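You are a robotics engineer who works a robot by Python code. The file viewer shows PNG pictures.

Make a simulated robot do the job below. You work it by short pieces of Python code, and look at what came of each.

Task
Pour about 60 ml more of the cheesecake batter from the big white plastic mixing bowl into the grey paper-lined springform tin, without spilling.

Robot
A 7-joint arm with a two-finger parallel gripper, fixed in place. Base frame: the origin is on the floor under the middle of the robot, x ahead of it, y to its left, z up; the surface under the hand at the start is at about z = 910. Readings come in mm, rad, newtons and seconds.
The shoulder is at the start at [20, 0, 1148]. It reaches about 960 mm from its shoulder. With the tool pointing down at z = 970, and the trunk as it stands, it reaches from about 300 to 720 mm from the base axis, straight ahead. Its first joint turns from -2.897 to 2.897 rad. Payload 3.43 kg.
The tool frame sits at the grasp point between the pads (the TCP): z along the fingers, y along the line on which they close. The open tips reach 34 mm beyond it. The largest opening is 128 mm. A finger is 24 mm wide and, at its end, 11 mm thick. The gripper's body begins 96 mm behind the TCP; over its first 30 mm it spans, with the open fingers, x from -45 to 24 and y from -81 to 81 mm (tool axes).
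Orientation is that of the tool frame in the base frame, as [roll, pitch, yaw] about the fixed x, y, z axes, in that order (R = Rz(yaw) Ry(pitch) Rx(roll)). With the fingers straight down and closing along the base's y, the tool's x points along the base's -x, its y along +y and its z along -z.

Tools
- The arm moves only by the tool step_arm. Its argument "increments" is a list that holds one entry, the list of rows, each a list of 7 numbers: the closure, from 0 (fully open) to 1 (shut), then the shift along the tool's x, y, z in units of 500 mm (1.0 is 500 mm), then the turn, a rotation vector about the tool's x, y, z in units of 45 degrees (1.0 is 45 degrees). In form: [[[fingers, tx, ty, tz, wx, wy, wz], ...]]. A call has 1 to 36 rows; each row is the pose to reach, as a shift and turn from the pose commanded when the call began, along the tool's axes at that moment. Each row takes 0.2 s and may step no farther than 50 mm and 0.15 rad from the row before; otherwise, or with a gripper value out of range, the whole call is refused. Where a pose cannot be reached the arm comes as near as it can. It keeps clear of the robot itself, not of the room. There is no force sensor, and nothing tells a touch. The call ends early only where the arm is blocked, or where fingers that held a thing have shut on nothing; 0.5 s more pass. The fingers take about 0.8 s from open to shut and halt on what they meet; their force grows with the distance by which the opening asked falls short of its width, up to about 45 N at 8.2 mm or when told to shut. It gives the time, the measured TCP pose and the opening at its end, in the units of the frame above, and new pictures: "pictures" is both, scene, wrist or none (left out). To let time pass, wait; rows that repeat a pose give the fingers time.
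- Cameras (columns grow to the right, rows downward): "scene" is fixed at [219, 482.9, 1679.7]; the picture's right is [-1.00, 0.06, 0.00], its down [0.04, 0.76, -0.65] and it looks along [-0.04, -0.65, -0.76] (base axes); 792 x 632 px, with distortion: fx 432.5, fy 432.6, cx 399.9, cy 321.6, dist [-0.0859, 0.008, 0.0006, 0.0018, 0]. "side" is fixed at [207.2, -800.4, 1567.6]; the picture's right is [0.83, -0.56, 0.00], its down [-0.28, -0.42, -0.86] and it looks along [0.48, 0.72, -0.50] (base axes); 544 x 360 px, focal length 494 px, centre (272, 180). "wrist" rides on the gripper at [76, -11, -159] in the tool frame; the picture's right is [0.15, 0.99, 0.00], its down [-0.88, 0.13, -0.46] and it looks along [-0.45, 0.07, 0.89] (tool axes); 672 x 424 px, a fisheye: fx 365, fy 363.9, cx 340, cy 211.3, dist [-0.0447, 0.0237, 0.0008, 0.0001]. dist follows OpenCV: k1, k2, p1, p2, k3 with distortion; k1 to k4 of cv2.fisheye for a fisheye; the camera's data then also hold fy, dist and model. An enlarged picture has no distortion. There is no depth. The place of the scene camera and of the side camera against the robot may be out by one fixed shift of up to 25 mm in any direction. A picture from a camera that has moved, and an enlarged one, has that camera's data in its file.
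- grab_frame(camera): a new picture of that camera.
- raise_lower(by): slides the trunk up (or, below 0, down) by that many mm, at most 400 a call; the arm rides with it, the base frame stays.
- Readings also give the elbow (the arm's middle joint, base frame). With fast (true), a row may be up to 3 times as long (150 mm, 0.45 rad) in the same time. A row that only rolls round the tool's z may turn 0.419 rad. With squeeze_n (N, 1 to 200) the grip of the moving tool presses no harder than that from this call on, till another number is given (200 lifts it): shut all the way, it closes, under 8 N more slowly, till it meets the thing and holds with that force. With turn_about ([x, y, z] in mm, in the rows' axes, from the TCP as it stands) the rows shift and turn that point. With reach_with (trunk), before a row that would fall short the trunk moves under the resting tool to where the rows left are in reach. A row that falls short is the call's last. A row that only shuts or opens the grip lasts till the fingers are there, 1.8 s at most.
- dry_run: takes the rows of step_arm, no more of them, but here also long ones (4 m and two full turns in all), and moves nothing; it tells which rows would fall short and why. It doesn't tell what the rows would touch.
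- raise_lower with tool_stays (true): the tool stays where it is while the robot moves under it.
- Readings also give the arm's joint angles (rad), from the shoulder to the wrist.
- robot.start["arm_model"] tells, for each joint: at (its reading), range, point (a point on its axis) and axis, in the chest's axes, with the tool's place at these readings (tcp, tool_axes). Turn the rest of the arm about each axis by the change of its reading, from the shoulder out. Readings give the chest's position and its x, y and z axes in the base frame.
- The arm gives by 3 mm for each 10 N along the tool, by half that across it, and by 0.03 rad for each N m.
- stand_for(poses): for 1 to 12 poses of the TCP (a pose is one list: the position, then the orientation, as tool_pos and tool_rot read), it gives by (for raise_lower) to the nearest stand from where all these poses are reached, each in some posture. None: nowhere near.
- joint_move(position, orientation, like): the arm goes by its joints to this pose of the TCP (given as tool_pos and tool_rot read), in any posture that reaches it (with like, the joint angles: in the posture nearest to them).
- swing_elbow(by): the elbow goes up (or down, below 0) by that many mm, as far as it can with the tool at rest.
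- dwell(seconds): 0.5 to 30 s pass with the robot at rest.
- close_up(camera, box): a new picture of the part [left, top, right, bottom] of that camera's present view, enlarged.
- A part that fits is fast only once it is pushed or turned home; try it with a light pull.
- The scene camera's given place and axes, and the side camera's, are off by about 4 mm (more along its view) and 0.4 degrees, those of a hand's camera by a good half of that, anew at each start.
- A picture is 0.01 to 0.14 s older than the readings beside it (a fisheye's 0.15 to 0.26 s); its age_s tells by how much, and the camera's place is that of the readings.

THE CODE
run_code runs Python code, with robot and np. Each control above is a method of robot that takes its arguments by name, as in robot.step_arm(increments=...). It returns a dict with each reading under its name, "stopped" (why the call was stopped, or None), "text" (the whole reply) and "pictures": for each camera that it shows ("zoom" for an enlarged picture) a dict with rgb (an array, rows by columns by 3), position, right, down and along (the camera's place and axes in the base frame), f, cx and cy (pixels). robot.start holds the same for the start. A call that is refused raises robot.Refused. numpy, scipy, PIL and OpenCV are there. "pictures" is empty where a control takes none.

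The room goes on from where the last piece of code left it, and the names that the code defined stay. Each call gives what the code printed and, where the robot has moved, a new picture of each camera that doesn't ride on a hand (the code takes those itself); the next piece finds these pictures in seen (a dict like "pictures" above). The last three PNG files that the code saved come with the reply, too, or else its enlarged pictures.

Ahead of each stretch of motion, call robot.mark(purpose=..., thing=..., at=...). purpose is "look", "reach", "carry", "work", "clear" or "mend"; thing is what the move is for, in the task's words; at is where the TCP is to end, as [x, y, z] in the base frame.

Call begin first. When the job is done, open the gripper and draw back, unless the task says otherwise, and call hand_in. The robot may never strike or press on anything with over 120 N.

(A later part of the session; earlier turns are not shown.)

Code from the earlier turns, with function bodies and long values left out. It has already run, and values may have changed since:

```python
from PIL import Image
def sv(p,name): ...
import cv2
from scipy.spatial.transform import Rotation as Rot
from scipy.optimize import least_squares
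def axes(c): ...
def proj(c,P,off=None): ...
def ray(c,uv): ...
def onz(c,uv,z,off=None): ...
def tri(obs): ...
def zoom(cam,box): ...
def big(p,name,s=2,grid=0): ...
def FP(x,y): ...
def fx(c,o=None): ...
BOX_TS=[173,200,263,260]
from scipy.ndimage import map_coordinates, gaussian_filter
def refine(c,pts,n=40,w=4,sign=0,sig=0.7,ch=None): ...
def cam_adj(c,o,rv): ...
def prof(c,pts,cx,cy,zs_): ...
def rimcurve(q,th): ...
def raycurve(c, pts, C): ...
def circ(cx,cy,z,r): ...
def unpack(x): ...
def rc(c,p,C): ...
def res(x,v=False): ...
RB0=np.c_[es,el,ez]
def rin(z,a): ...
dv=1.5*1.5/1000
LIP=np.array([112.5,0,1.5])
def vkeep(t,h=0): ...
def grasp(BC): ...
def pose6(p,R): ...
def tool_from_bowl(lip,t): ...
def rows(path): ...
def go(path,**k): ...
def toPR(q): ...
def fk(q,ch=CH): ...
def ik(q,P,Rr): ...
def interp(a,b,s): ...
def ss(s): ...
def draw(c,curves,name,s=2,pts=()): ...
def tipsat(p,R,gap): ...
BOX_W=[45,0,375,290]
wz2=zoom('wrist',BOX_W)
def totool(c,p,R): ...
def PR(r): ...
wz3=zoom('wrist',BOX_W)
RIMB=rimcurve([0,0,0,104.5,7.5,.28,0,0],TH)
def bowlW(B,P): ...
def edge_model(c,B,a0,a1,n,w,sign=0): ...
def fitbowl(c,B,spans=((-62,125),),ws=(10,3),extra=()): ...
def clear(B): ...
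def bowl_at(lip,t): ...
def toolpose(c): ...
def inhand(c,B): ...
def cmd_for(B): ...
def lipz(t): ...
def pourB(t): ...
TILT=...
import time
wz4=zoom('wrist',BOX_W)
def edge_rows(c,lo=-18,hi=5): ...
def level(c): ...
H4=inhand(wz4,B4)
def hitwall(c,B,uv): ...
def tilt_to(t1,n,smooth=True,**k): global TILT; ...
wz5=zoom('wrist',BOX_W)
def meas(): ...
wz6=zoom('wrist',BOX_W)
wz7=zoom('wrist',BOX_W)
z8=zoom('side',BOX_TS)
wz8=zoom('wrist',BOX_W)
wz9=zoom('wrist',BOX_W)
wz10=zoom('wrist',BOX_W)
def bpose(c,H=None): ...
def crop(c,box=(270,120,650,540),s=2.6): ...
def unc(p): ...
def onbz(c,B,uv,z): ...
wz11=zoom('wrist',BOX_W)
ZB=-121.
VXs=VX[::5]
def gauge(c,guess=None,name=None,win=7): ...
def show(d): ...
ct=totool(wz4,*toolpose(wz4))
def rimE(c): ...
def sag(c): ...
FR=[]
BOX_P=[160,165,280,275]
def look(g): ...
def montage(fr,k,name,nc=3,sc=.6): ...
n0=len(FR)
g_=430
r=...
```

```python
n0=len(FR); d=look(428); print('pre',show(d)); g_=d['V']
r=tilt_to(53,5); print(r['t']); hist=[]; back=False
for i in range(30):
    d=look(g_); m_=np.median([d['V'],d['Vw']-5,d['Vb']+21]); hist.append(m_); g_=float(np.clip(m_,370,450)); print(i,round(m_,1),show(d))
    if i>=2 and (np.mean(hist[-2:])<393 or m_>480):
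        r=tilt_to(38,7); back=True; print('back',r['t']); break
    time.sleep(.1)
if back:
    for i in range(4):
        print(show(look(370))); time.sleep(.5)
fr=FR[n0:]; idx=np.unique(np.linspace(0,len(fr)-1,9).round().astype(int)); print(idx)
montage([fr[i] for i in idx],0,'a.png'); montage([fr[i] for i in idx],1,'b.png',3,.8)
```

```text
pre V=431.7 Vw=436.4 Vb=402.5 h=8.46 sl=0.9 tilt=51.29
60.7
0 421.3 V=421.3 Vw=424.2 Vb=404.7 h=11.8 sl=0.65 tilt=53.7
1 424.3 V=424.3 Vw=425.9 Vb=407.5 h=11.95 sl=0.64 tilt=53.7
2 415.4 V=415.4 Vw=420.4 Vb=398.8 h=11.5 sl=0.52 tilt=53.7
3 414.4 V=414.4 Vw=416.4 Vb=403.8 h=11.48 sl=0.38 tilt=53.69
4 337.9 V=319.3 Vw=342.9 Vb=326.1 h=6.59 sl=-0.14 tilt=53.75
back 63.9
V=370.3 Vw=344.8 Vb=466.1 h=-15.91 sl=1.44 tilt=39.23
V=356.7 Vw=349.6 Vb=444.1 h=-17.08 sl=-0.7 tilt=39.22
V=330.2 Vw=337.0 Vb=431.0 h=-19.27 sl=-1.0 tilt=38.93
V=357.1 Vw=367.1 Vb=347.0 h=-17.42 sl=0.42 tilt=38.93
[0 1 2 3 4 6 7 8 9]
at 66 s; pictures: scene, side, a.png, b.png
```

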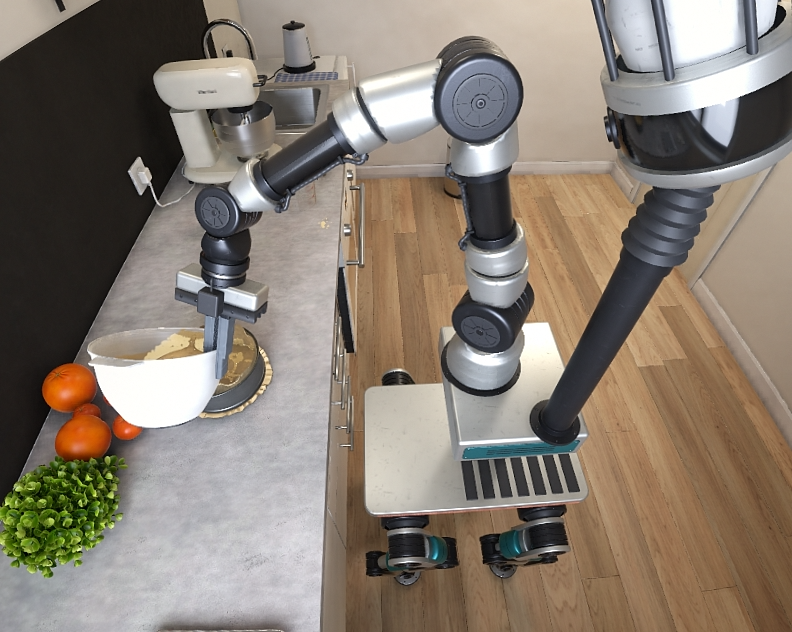

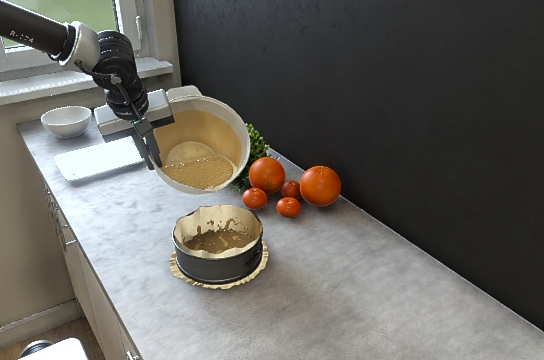

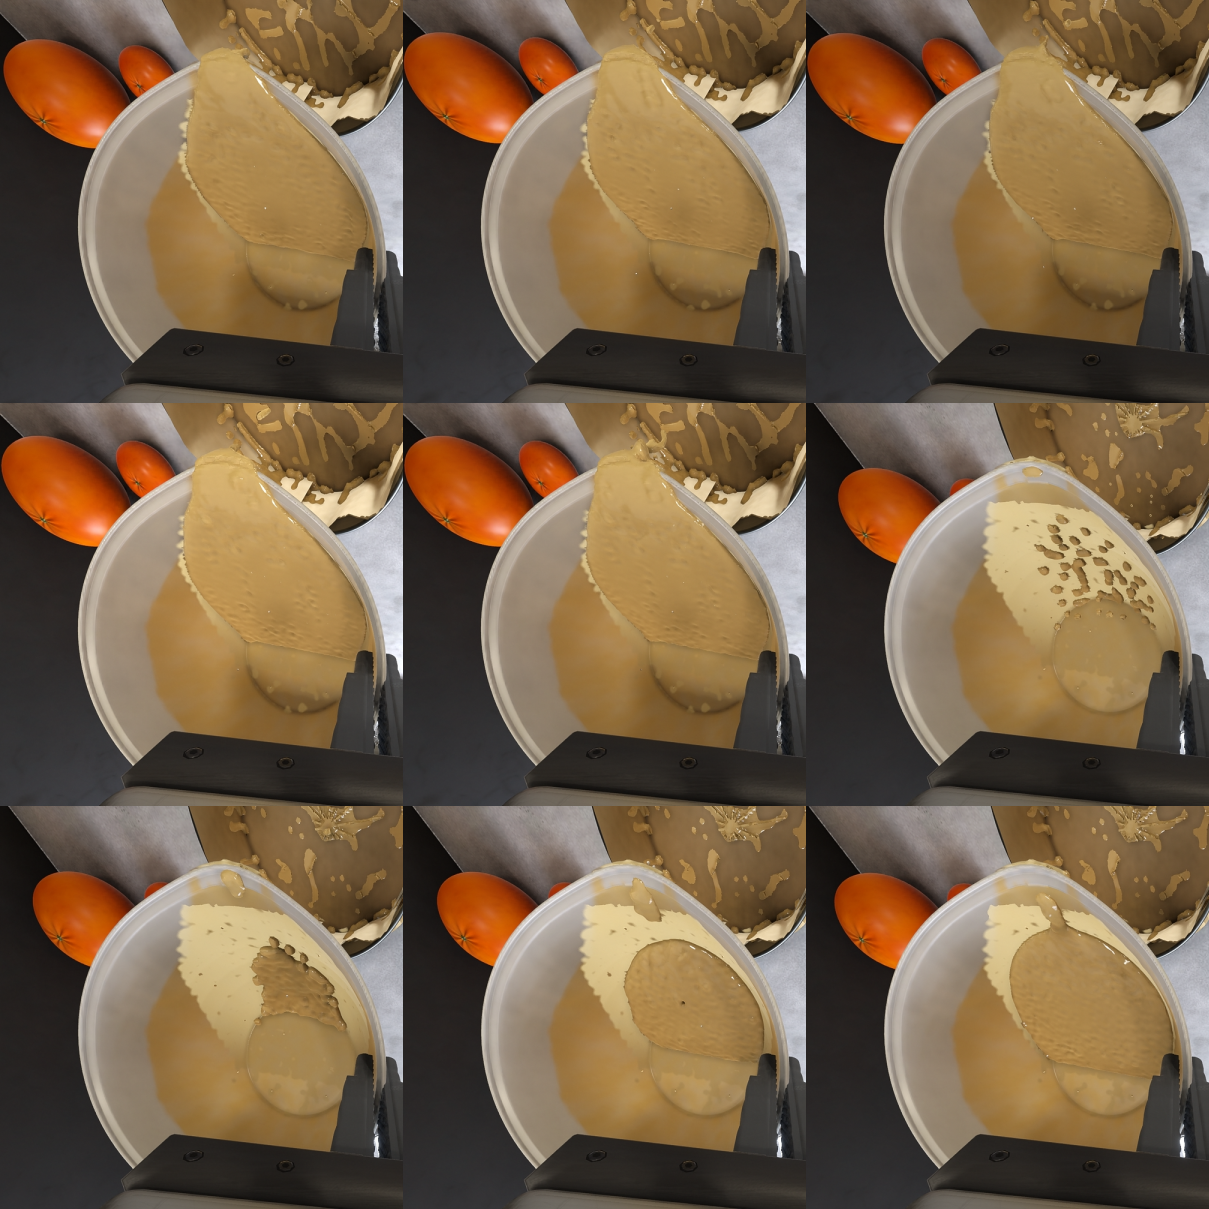

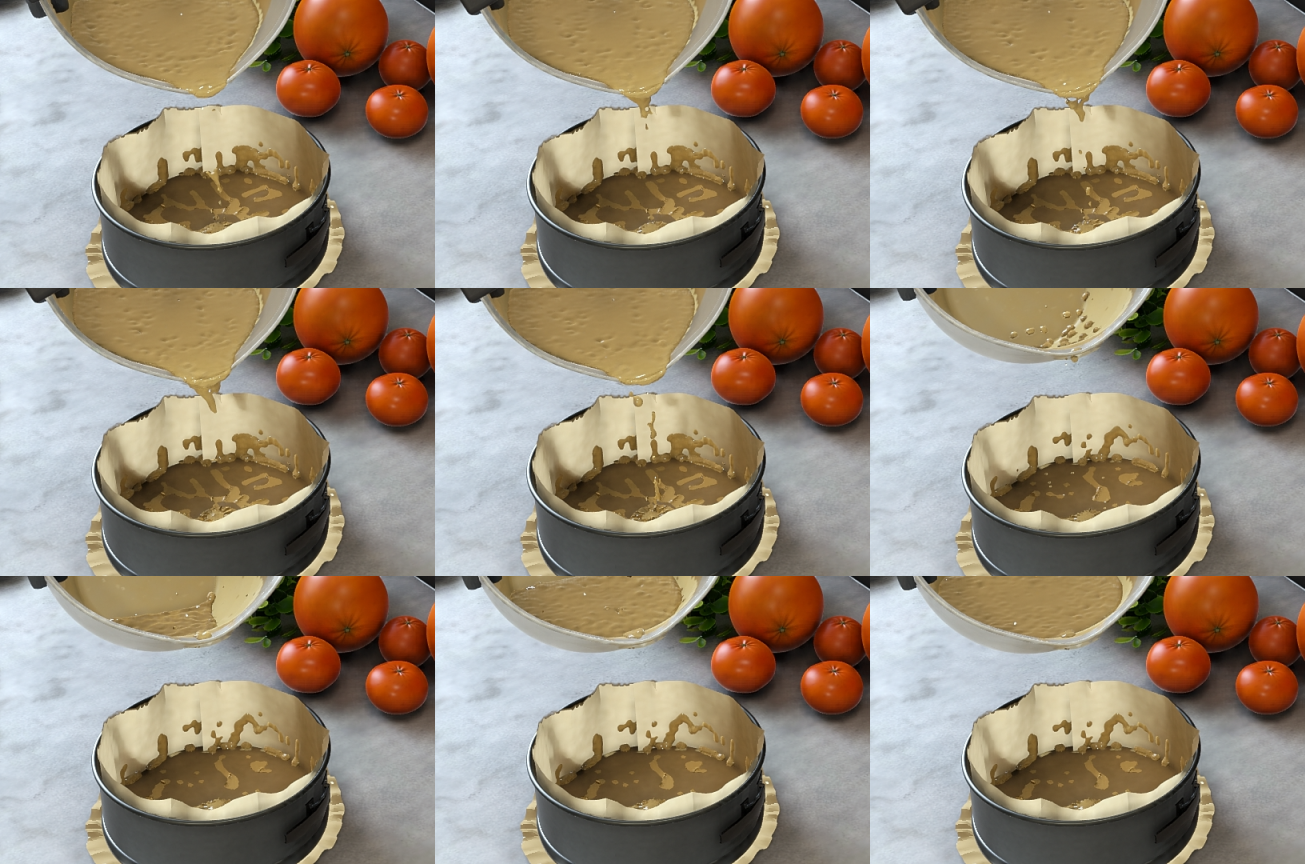

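```python
for i in range(3):
    print(show(look(380))); time.sleep(.8)
gauge(FR[-1][0],380,'a.png')
big(zoom('side',[140,170,300,310]),'b.png')
k=n0+5; Image.fromarray(np.hstack([FR[k][0]['rgb'],cv2.resize(FR[k][1]['rgb'],(1015,672))])).save('c.png')
```

```text
V=385.0 Vw=399.0 Vb=353.5 h=-15.64 sl=1.61 tilt=38.93
V=385.9 Vw=398.0 Vb=351.8 h=-15.57 sl=1.69 tilt=38.93
V=390.0 Vw=399.0 Vb=355.1 h=-15.35 sl=1.71 tilt=38.92
at 72 s; pictures: a.png, b.png, c.png
```

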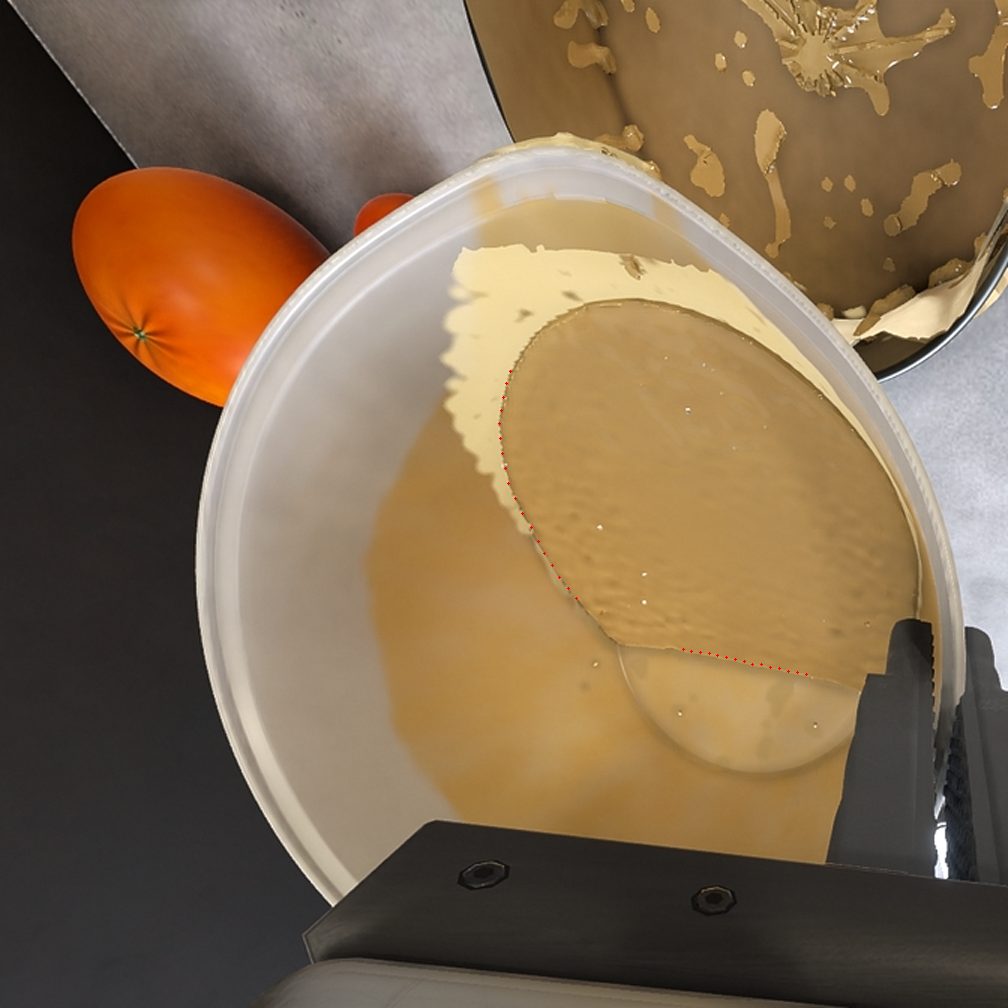

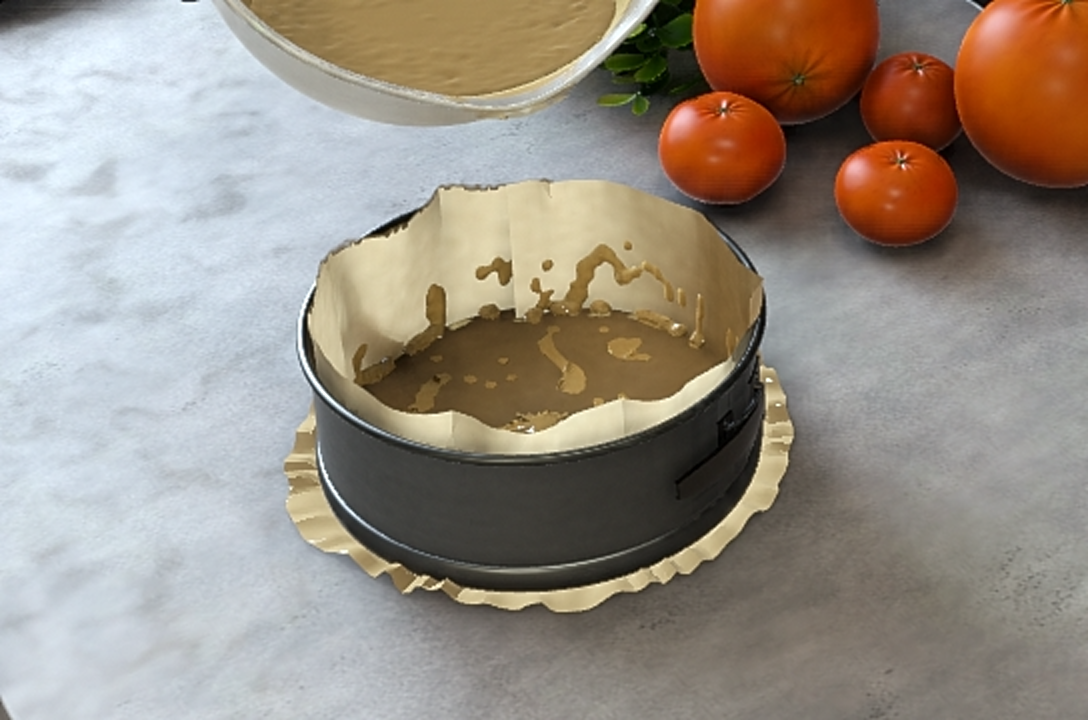

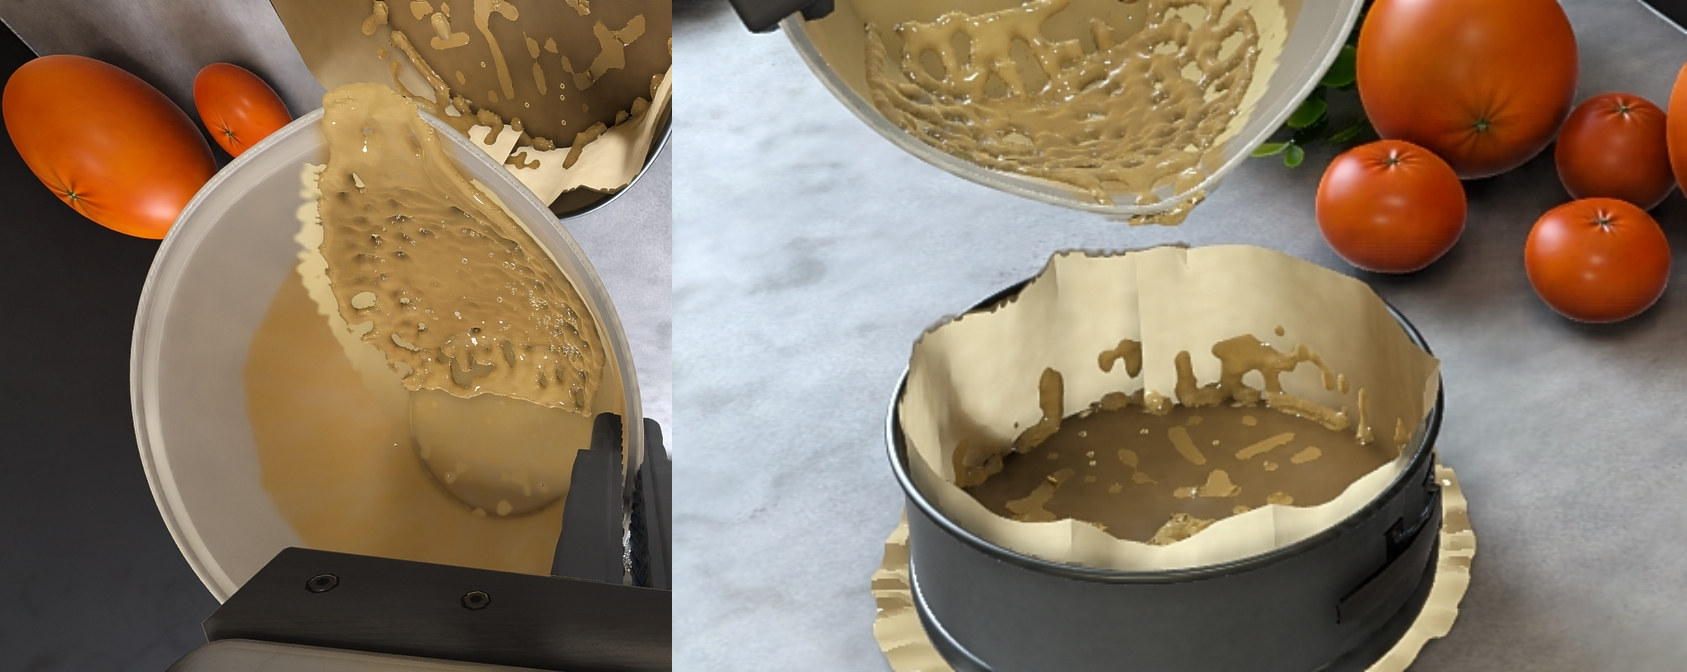

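```python
n1=len(FR)
robot.mark(purpose='work',thing='cheesecake batter from the mixing bowl into the springform tin',at=cmd_for(pourB(53.3))[0].round(1).tolist())
r=tilt_to(53.3,14); print(r['t']); hist=[]; back=False; g_=405; t0=time.time()
for i in range(28):
    d=look(g_); m_=np.median([d['V'],d['Vw']-4,d['Vb']+18]); hist.append(m_); g_=float(np.clip(m_,360,430)); print(i,round(m_,1),show(d))
    base=float(np.clip(np.mean(hist[1:4]),402,416)) if i>=3 else 409
    if i>=2 and (np.mean(hist[-2:])<base-20 or m_>470): break
    time.sleep(.1)
r=tilt_to(38,7); print('back',r['t'],'base',base)
for i in range(3):
    print(show(look(360))); time.sleep(.5)
fr=FR[n1:]; idx=np.unique(np.linspace(0,len(fr)-2,12).round().astype(int)); print(idx)
montage([fr[i] for i in idx],0,'a.png',4,.5); montage([fr[i] for i in idx],1,'b.png',3,.8)
```

```text
75.4
0 399.8 V=377.3 Vw=403.8 Vb=405.0 h=9.79 sl=-1.26 tilt=53.66
1 402.4 V=388.4 Vw=406.4 Vb=407.3 h=10.62 sl=-0.83 tilt=53.86
2 403.8 V=373.6 Vw=407.8 Vb=388.4 h=9.92 sl=-0.65 tilt=53.94
3 399.8 V=374.7 Vw=403.8 Vb=382.0 h=9.96 sl=-0.44 tilt=53.95
4 388.3 V=380.4 Vw=392.3 Vb=374.4 h=10.17 sl=0.22 tilt=53.96
5 382.0 V=372.4 Vw=386.0 Vb=373.0 h=9.82 sl=-0.23 tilt=53.96
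6 379.8 V=371.6 Vw=383.8 Vb=367.0 h=9.73 sl=0.02 tilt=53.96
back 79.5 base 402.0
V=380.1 Vw=396.9 Vb=302.6 h=-15.62 sl=4.17 tilt=38.9
V=370.8 Vw=383.5 Vb=338.8 h=-16.56 sl=1.67 tilt=38.86
V=373.8 Vw=387.0 Vb=344.2 h=-16.42 sl=1.47 tilt=38.86
[0 1 2 3 4 5 6 7 8]
at 81 s; pictures: scene, side, a.png, b.png
```

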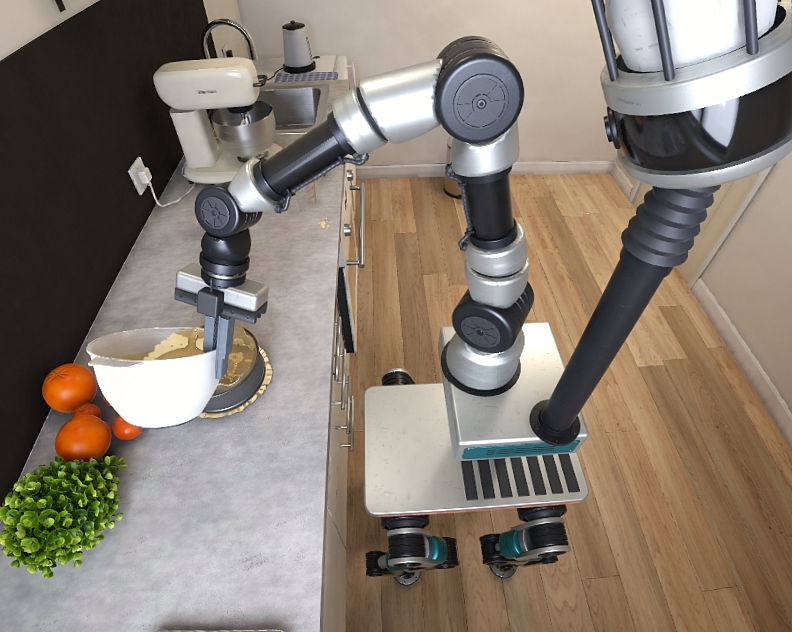

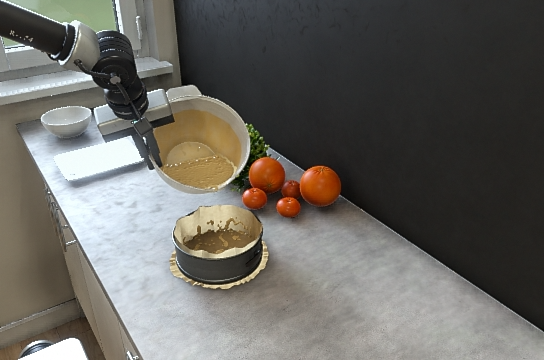

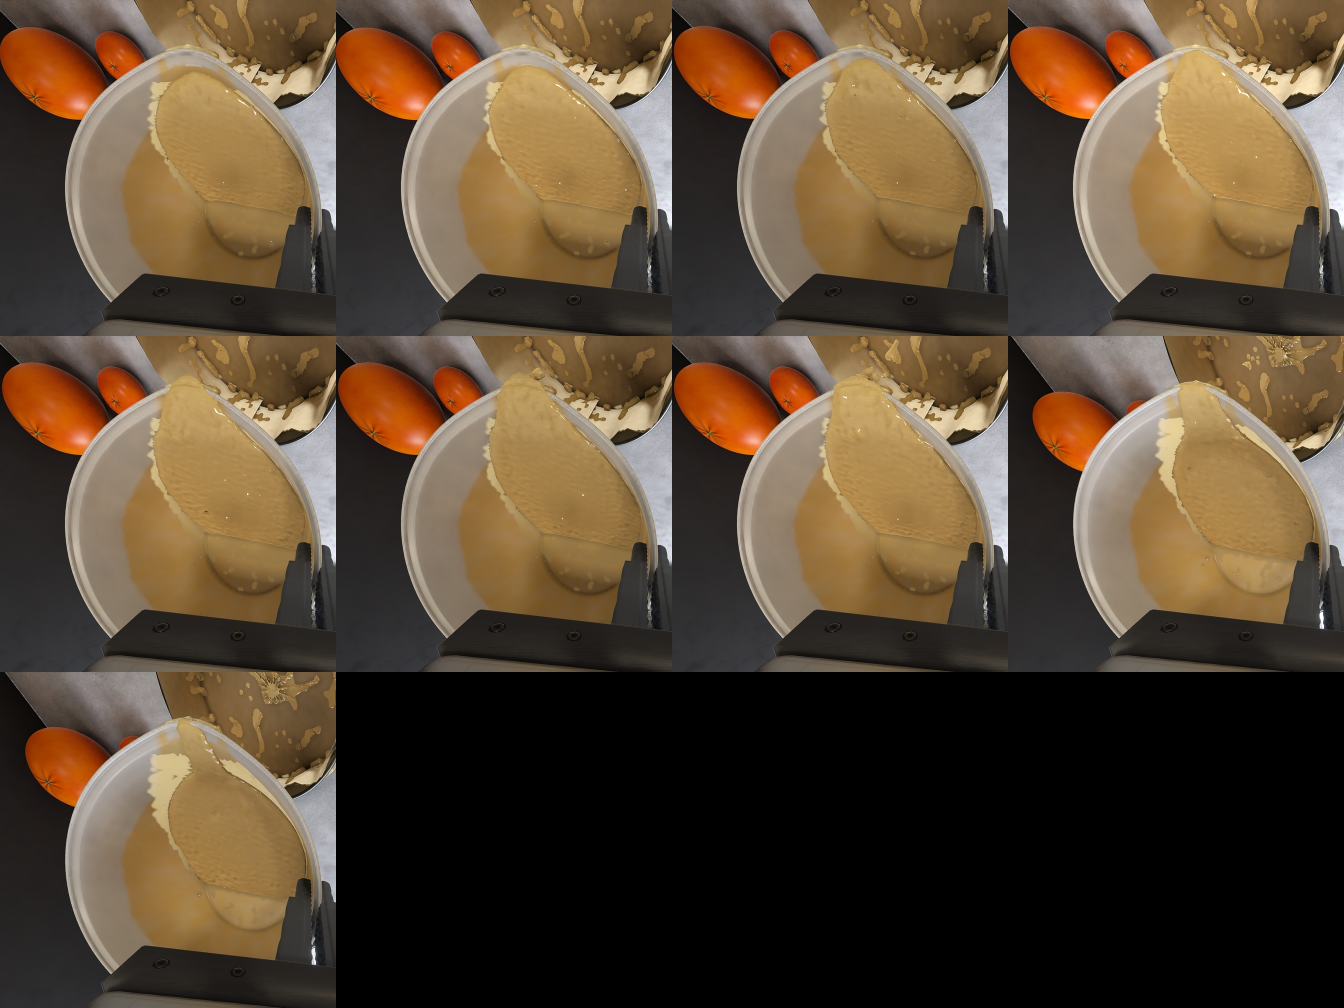

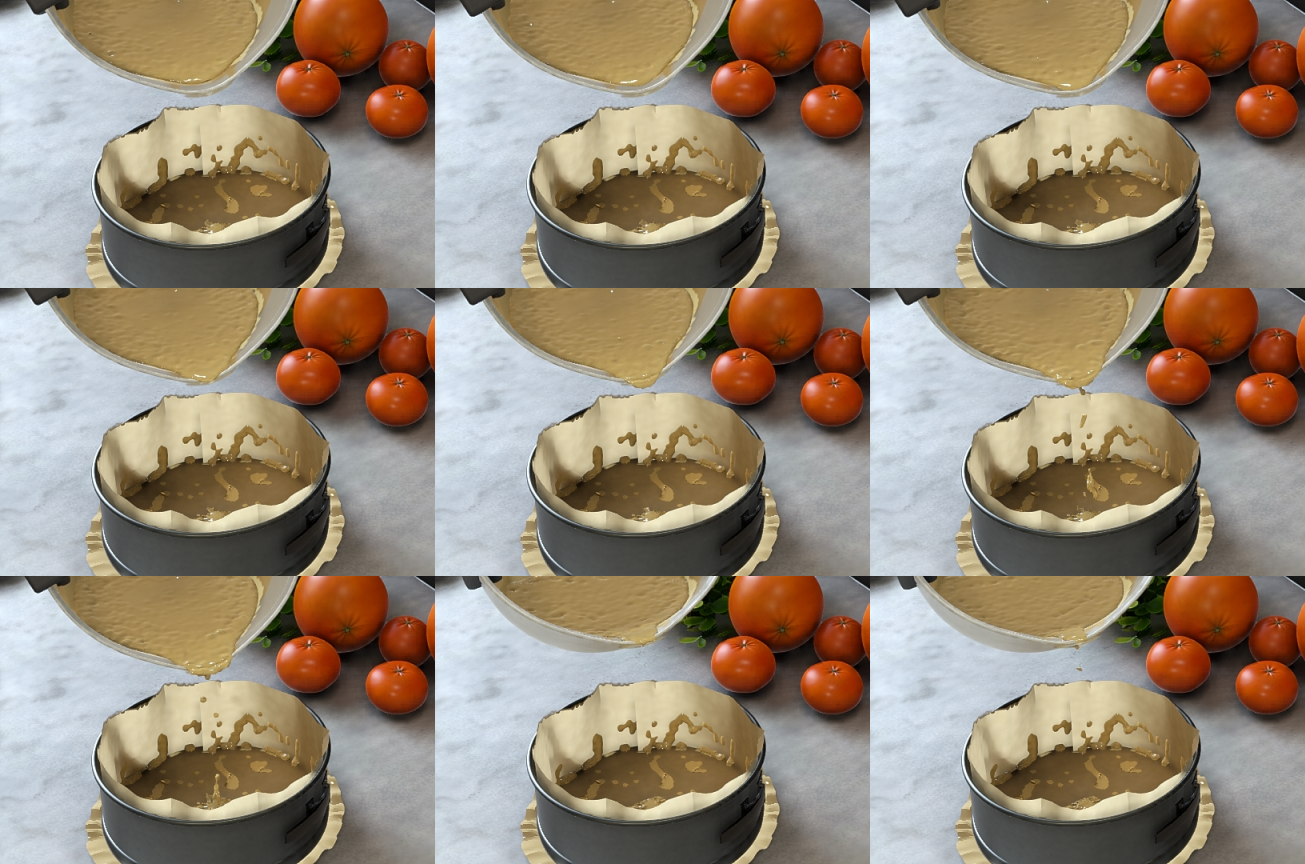

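```python
for i in range(3):
    print(show(look(375))); time.sleep(.5)
wA,wB,wC,wD=wz4,wz10,FR[n1-1][0],FR[-1][0]
def outline(c,guess,win=5):
    B=bpose(c); up=B[1][2]
    im=c['rgb'].astype(np.float32); feat=cv2.GaussianBlur((im[:,:,2]+im[:,:,1])/(im[:,:,0]+1),(0,0),1.0)
    hs=np.sort((VXs-LIP)@up); h0=hs[int(guess/dv/5)]; pts=[]; hh=h0+np.arange(-win,win,.05)
    for a in np.radians(np.arange(-20,100,2.)):
        z=np.linspace(-121,-8,120); r_=rin(z,a); M=np.c_[r_*np.cos(a),r_*np.sin(a),z]; h=(M-LIP)@up
        pts.append(np.c_[[np.interp(hh,h,M[:,k]) for k in range(3)]].T)
    for y in np.linspace(-40,45,30):
        x=(hh+LIP@up-y*up[1]-ZB*up[2])/up[0]; pts.append(np.c_[x,np.full(len(x),y),np.full(len(x),ZB)])
    out=[]
    for M in pts:
        uv=proj(c,bowlW(B,M)); v=map_coordinates(feat,[uv[:,1],uv[:,0]],order=1); d=np.gradient(gaussian_filter(v,6)); out.append(hh[np.argmax(d)])
    V=np.searchsorted(hs,out)*dv*5; return np.median(V.reshape(-1,10),1),np.degrees(Rot.from_matrix(RB0.T@B[1]).as_rotvec())
for c,g in ((wA,485),(wz9,418),(wB,418),(wz11,418),(FR[n1-2][0],385),(wC,385),(FR[-2][0],375),(wD,375)):
    o,a=outline(c,g); print(o.round(0),a)
big(wD,'a.png',1.5); big(zoom('scene',[150,300,300,440]),'b.png',1.3)
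```

```text
V=376.4 Vw=385.0 Vb=355.6 h=-16.34 sl=1.1 tilt=38.86
V=377.2 Vw=389.8 Vb=350.6 h=-16.28 sl=1.16 tilt=38.85
V=376.6 Vw=386.1 Vb=357.3 h=-16.35 sl=1.0 tilt=38.85
[446. 461. 477. 489. 490. 540. 481. 479. 477.] [ 0.19 36.5  -0.55]
[385. 396. 408. 418. 426. 439. 414. 413. 411.] [ 0.79 38.7  -0.49]
[384. 396. 406. 421. 424. 430. 415. 412. 410.] [ 0.79 38.7  -0.49]
[387. 395. 407. 420. 424. 436. 414. 410. 406.] [ 0.79 38.7  -0.49]
[364. 379. 386. 398. 399. 405. 355. 350. 355.] [ 0.42 38.93 -0.44]
[362. 378. 387. 398. 398. 403. 357. 354. 356.] [ 0.42 38.92 -0.44]
[353. 367. 377. 389. 388. 402. 369. 349. 366.] [ 0.62 38.85 -0.43]
[347. 364. 376. 389. 378. 398. 373. 351. 368.] [ 0.62 38.85 -0.44]
at 86 s; pictures: a.png, b.png
```

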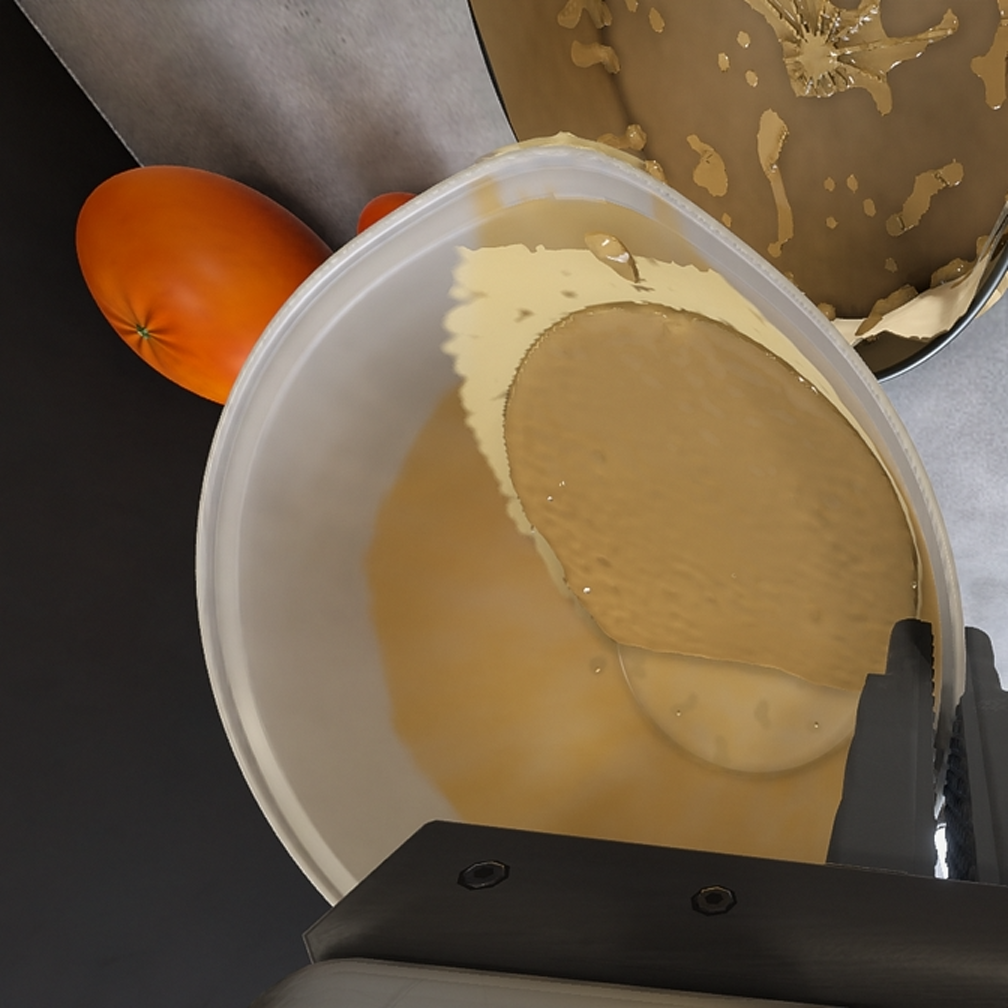

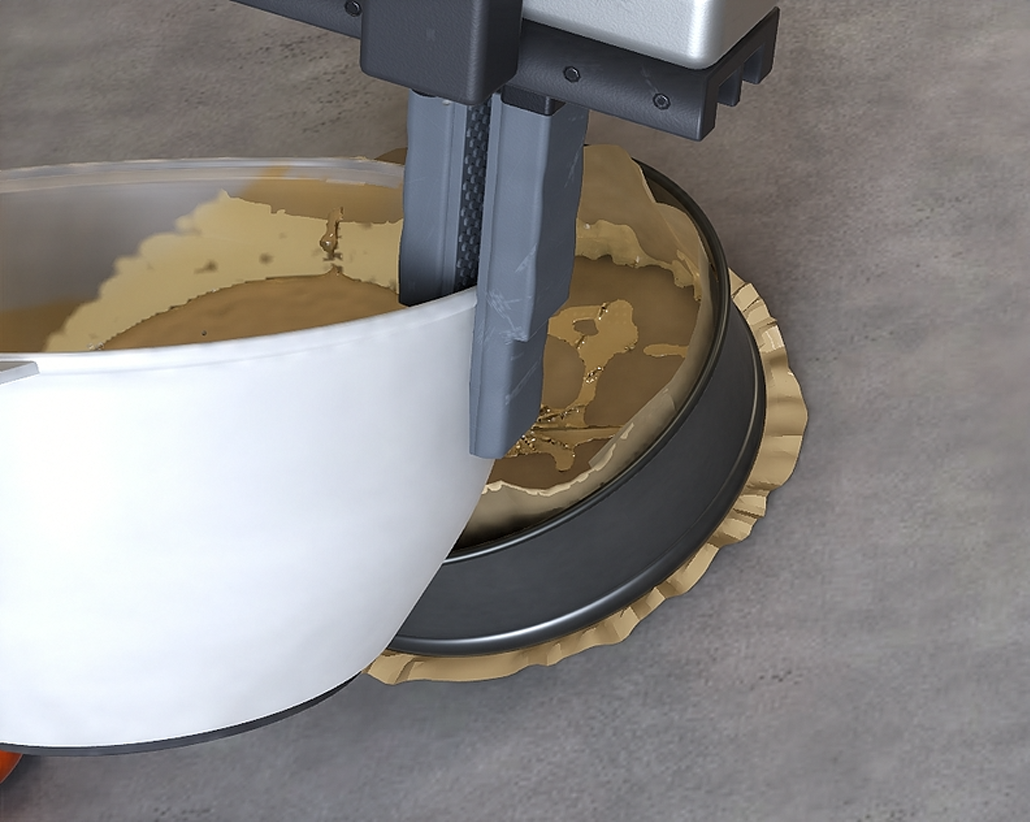

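```python
z12=zoom('side',BOX_TS)
Image.fromarray(np.vstack([cv2.resize(z['rgb'][100:340],None,fx=2.2,fy=2.2,interpolation=cv2.INTER_CUBIC) for z in (z8,z12)])).save('a.png')
ks=[0,n0,n0+4,n0+5,n0+6,n1-1,n1+6,len(FR)-1]
ims=[cv2.resize(FR[k][1]['rgb'][170:310,160:390],None,fx=2.8,fy=2.8,interpolation=cv2.INTER_CUBIC) for k in ks]
Image.fromarray(np.vstack([np.hstack(ims[i:i+2]) for i in range(0,8,2)])).save('b.png')
wt=zoom('wrist',[240,0,380,60]); big(wt,'c.png',1.5)
```

```text
at 91 s; pictures: a.png, b.png, c.png
```

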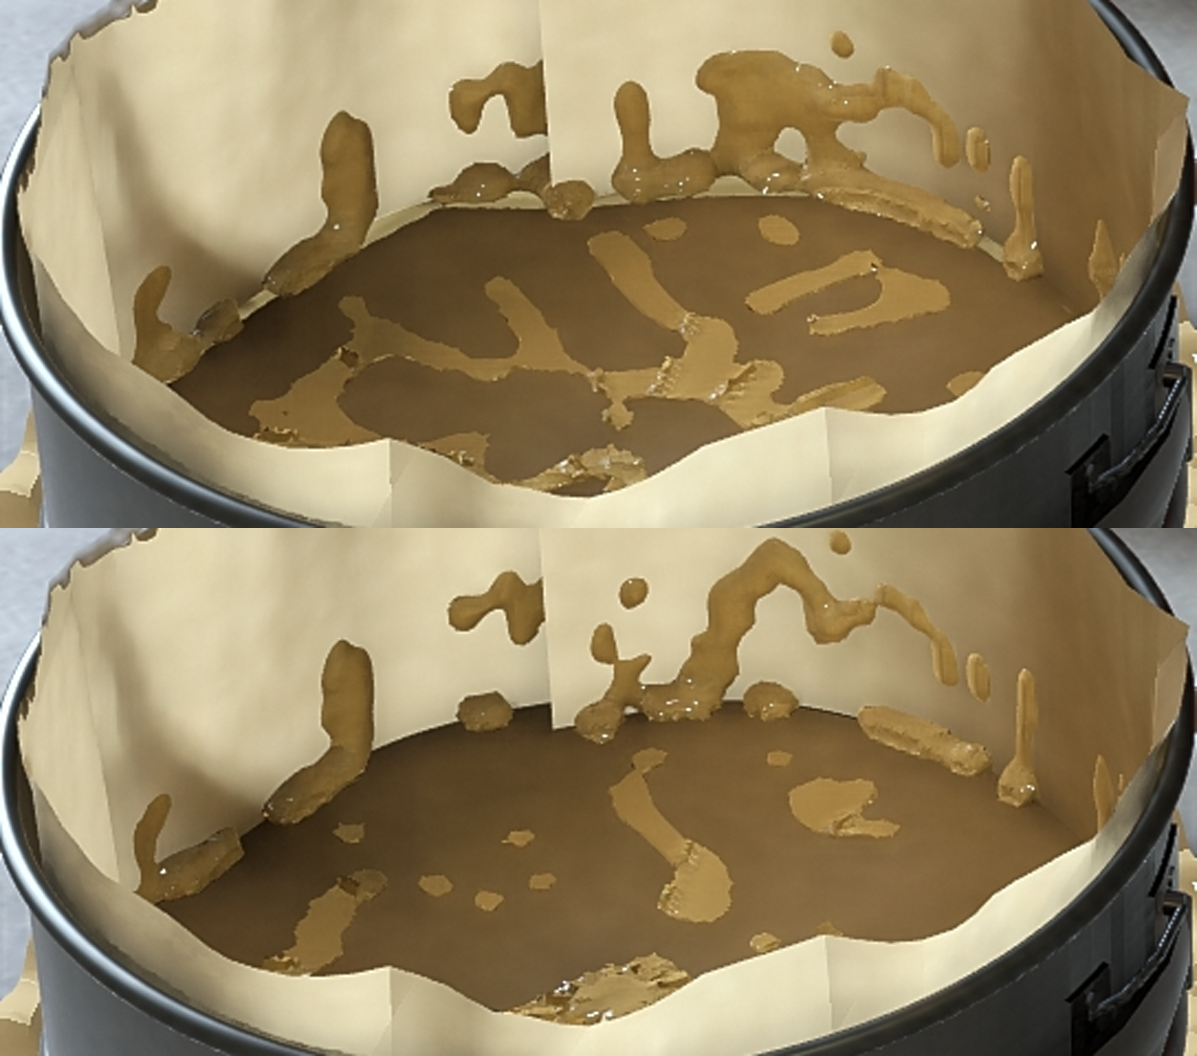

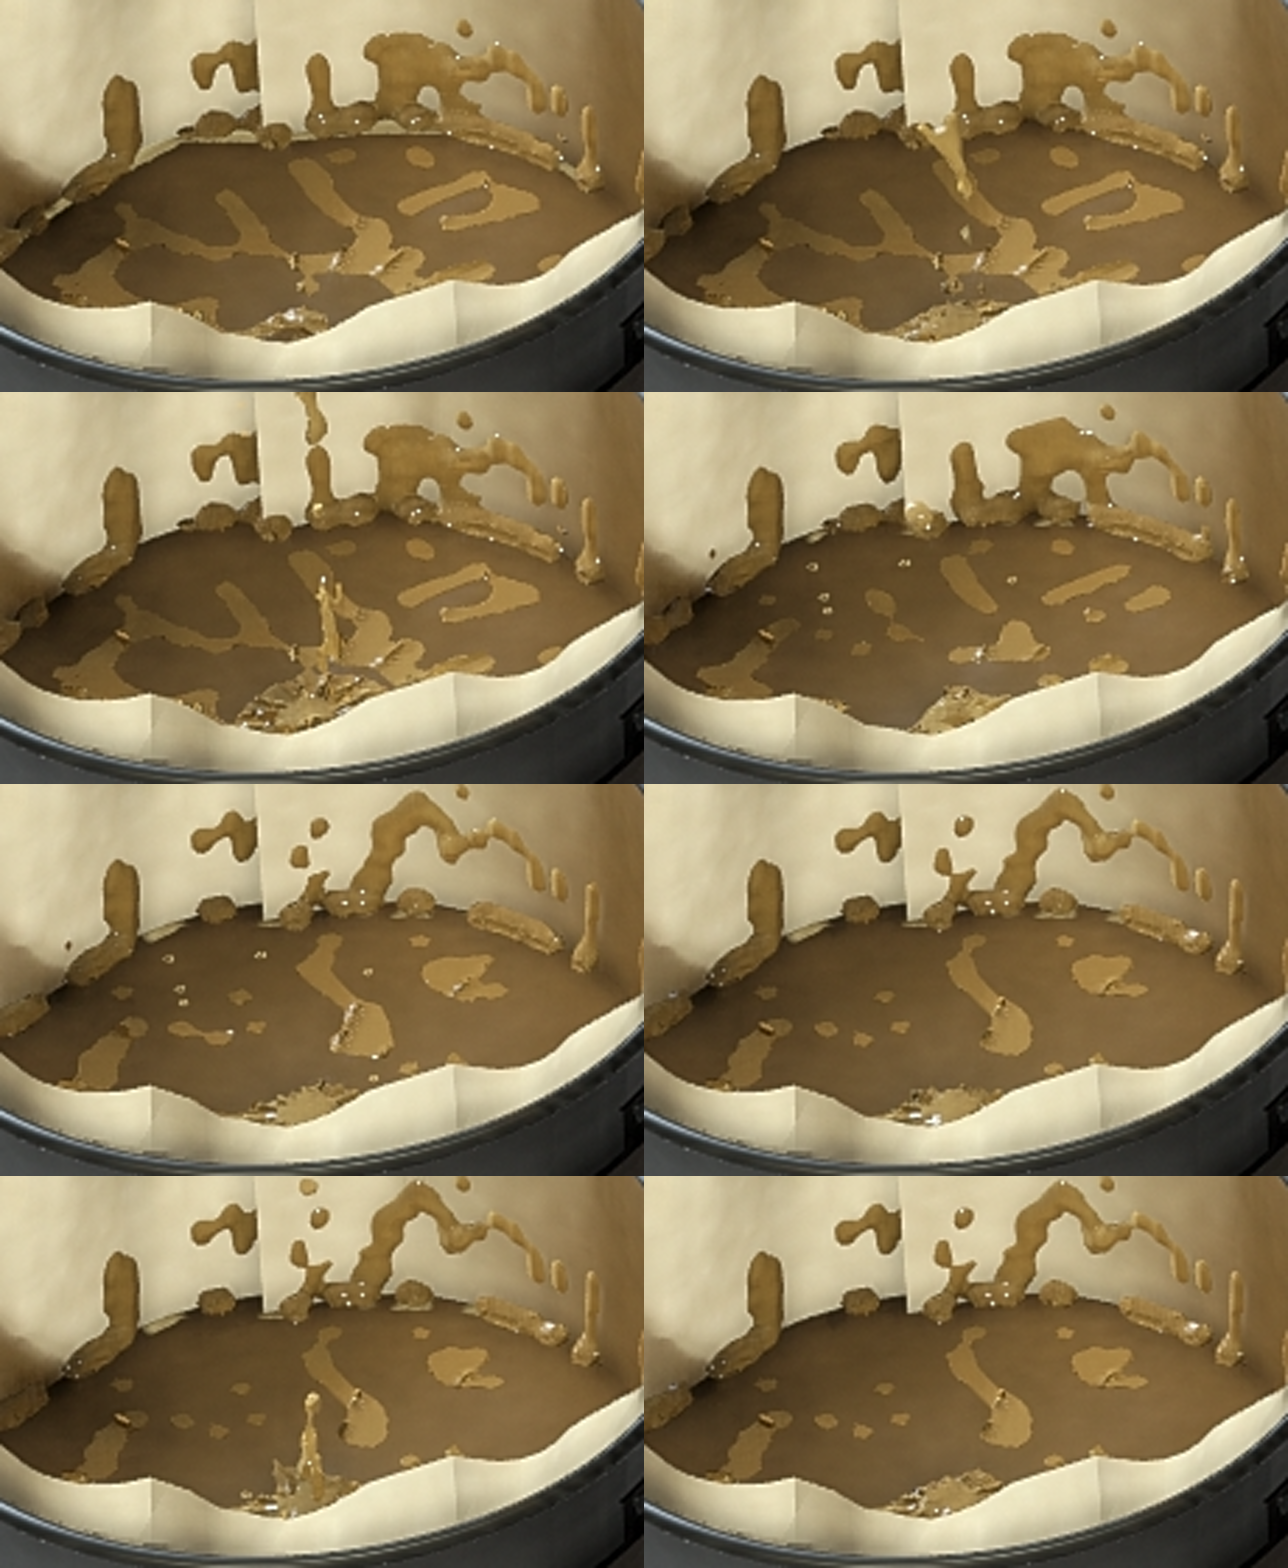

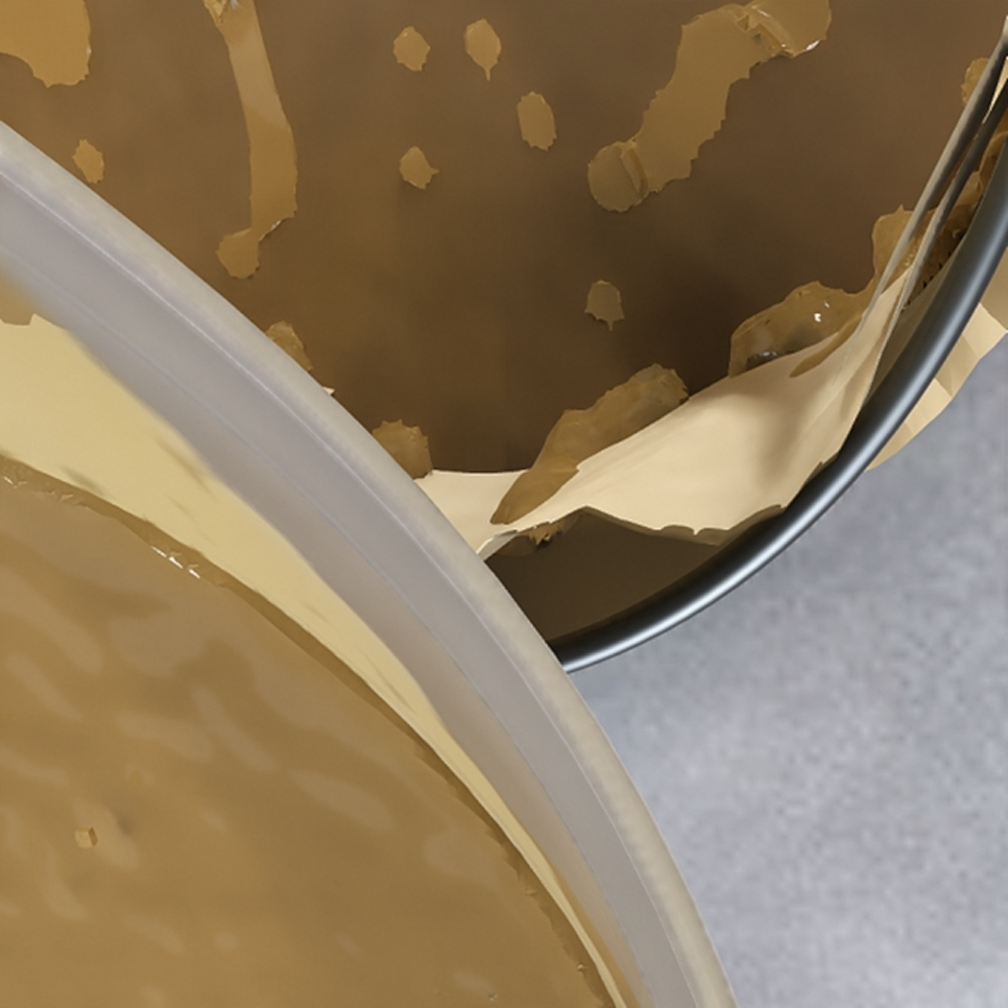

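```python
n2=len(FR)
robot.mark(purpose='work',thing='cheesecake batter from the mixing bowl into the springform tin',at=cmd_for(pourB(53.6))[0].round(1).tolist())
r=tilt_to(53.6,14); print(r['t']); g_=385
for i in range(11):
    d=look(g_); m_=np.median([d['V'],d['Vw']-4,d['Vb']+18]); g_=float(np.clip(m_,350,400)); print(i,round(m_,1),show(d))
    if i>=2 and (m_<340 or m_>460): break
    time.sleep(.1)
r=tilt_to(38,7); print('back',r['t'])
for i in range(3):
    print(show(look(360))); time.sleep(.5)
fr=FR[n2:]; idx=np.unique(np.linspace(2,len(fr)-1,12).round().astype(int)); print(idx)
montage([fr[i] for i in idx],0,'a.png',4,.5); montage([fr[i] for i in idx],1,'b.png',3,.8)
```

```text
93.6
0 406.8 V=366.5 Vw=414.3 Vb=388.8 h=9.73 sl=-1.09 tilt=53.99
1 400.1 V=364.2 Vw=411.6 Vb=382.1 h=9.6 sl=-0.86 tilt=54.01
2 397.9 V=363.5 Vw=401.9 Vb=380.1 h=9.56 sl=-0.8 tilt=54.02
3 394.0 V=363.2 Vw=401.2 Vb=376.0 h=9.5 sl=-0.62 tilt=54.02
4 379.9 V=361.8 Vw=383.9 Vb=371.0 h=9.42 sl=-0.48 tilt=54.02
5 375.5 V=357.8 Vw=381.9 Vb=357.5 h=9.14 sl=-0.13 tilt=54.02
6 370.8 V=355.6 Vw=376.3 Vb=352.8 h=8.99 sl=0.04 tilt=54.02
7 364.3 V=353.4 Vw=386.7 Vb=346.3 h=8.88 sl=0.03 tilt=54.02
8 363.6 V=355.9 Vw=377.0 Vb=345.6 h=8.98 sl=0.12 tilt=54.02
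9 363.2 V=353.1 Vw=373.2 Vb=345.2 h=8.82 sl=0.24 tilt=54.02
10 289.1 V=288.9 Vw=293.1 Vb=386.0 h=5.82 sl=-4.91 tilt=54.06
back 98.9
V=348.7 Vw=328.9 Vb=386.9 h=-18.29 sl=-2.09 tilt=39.0
V=301.2 Vw=314.4 Vb=280.7 h=-20.61 sl=1.06 tilt=38.94
V=339.0 Vw=352.1 Vb=312.2 h=-18.27 sl=1.43 tilt=38.94
[ 2  3  4  5  6  7  8  9 10 11 12 13]
at 101 s; pictures: scene, side, a.png, b.png
```

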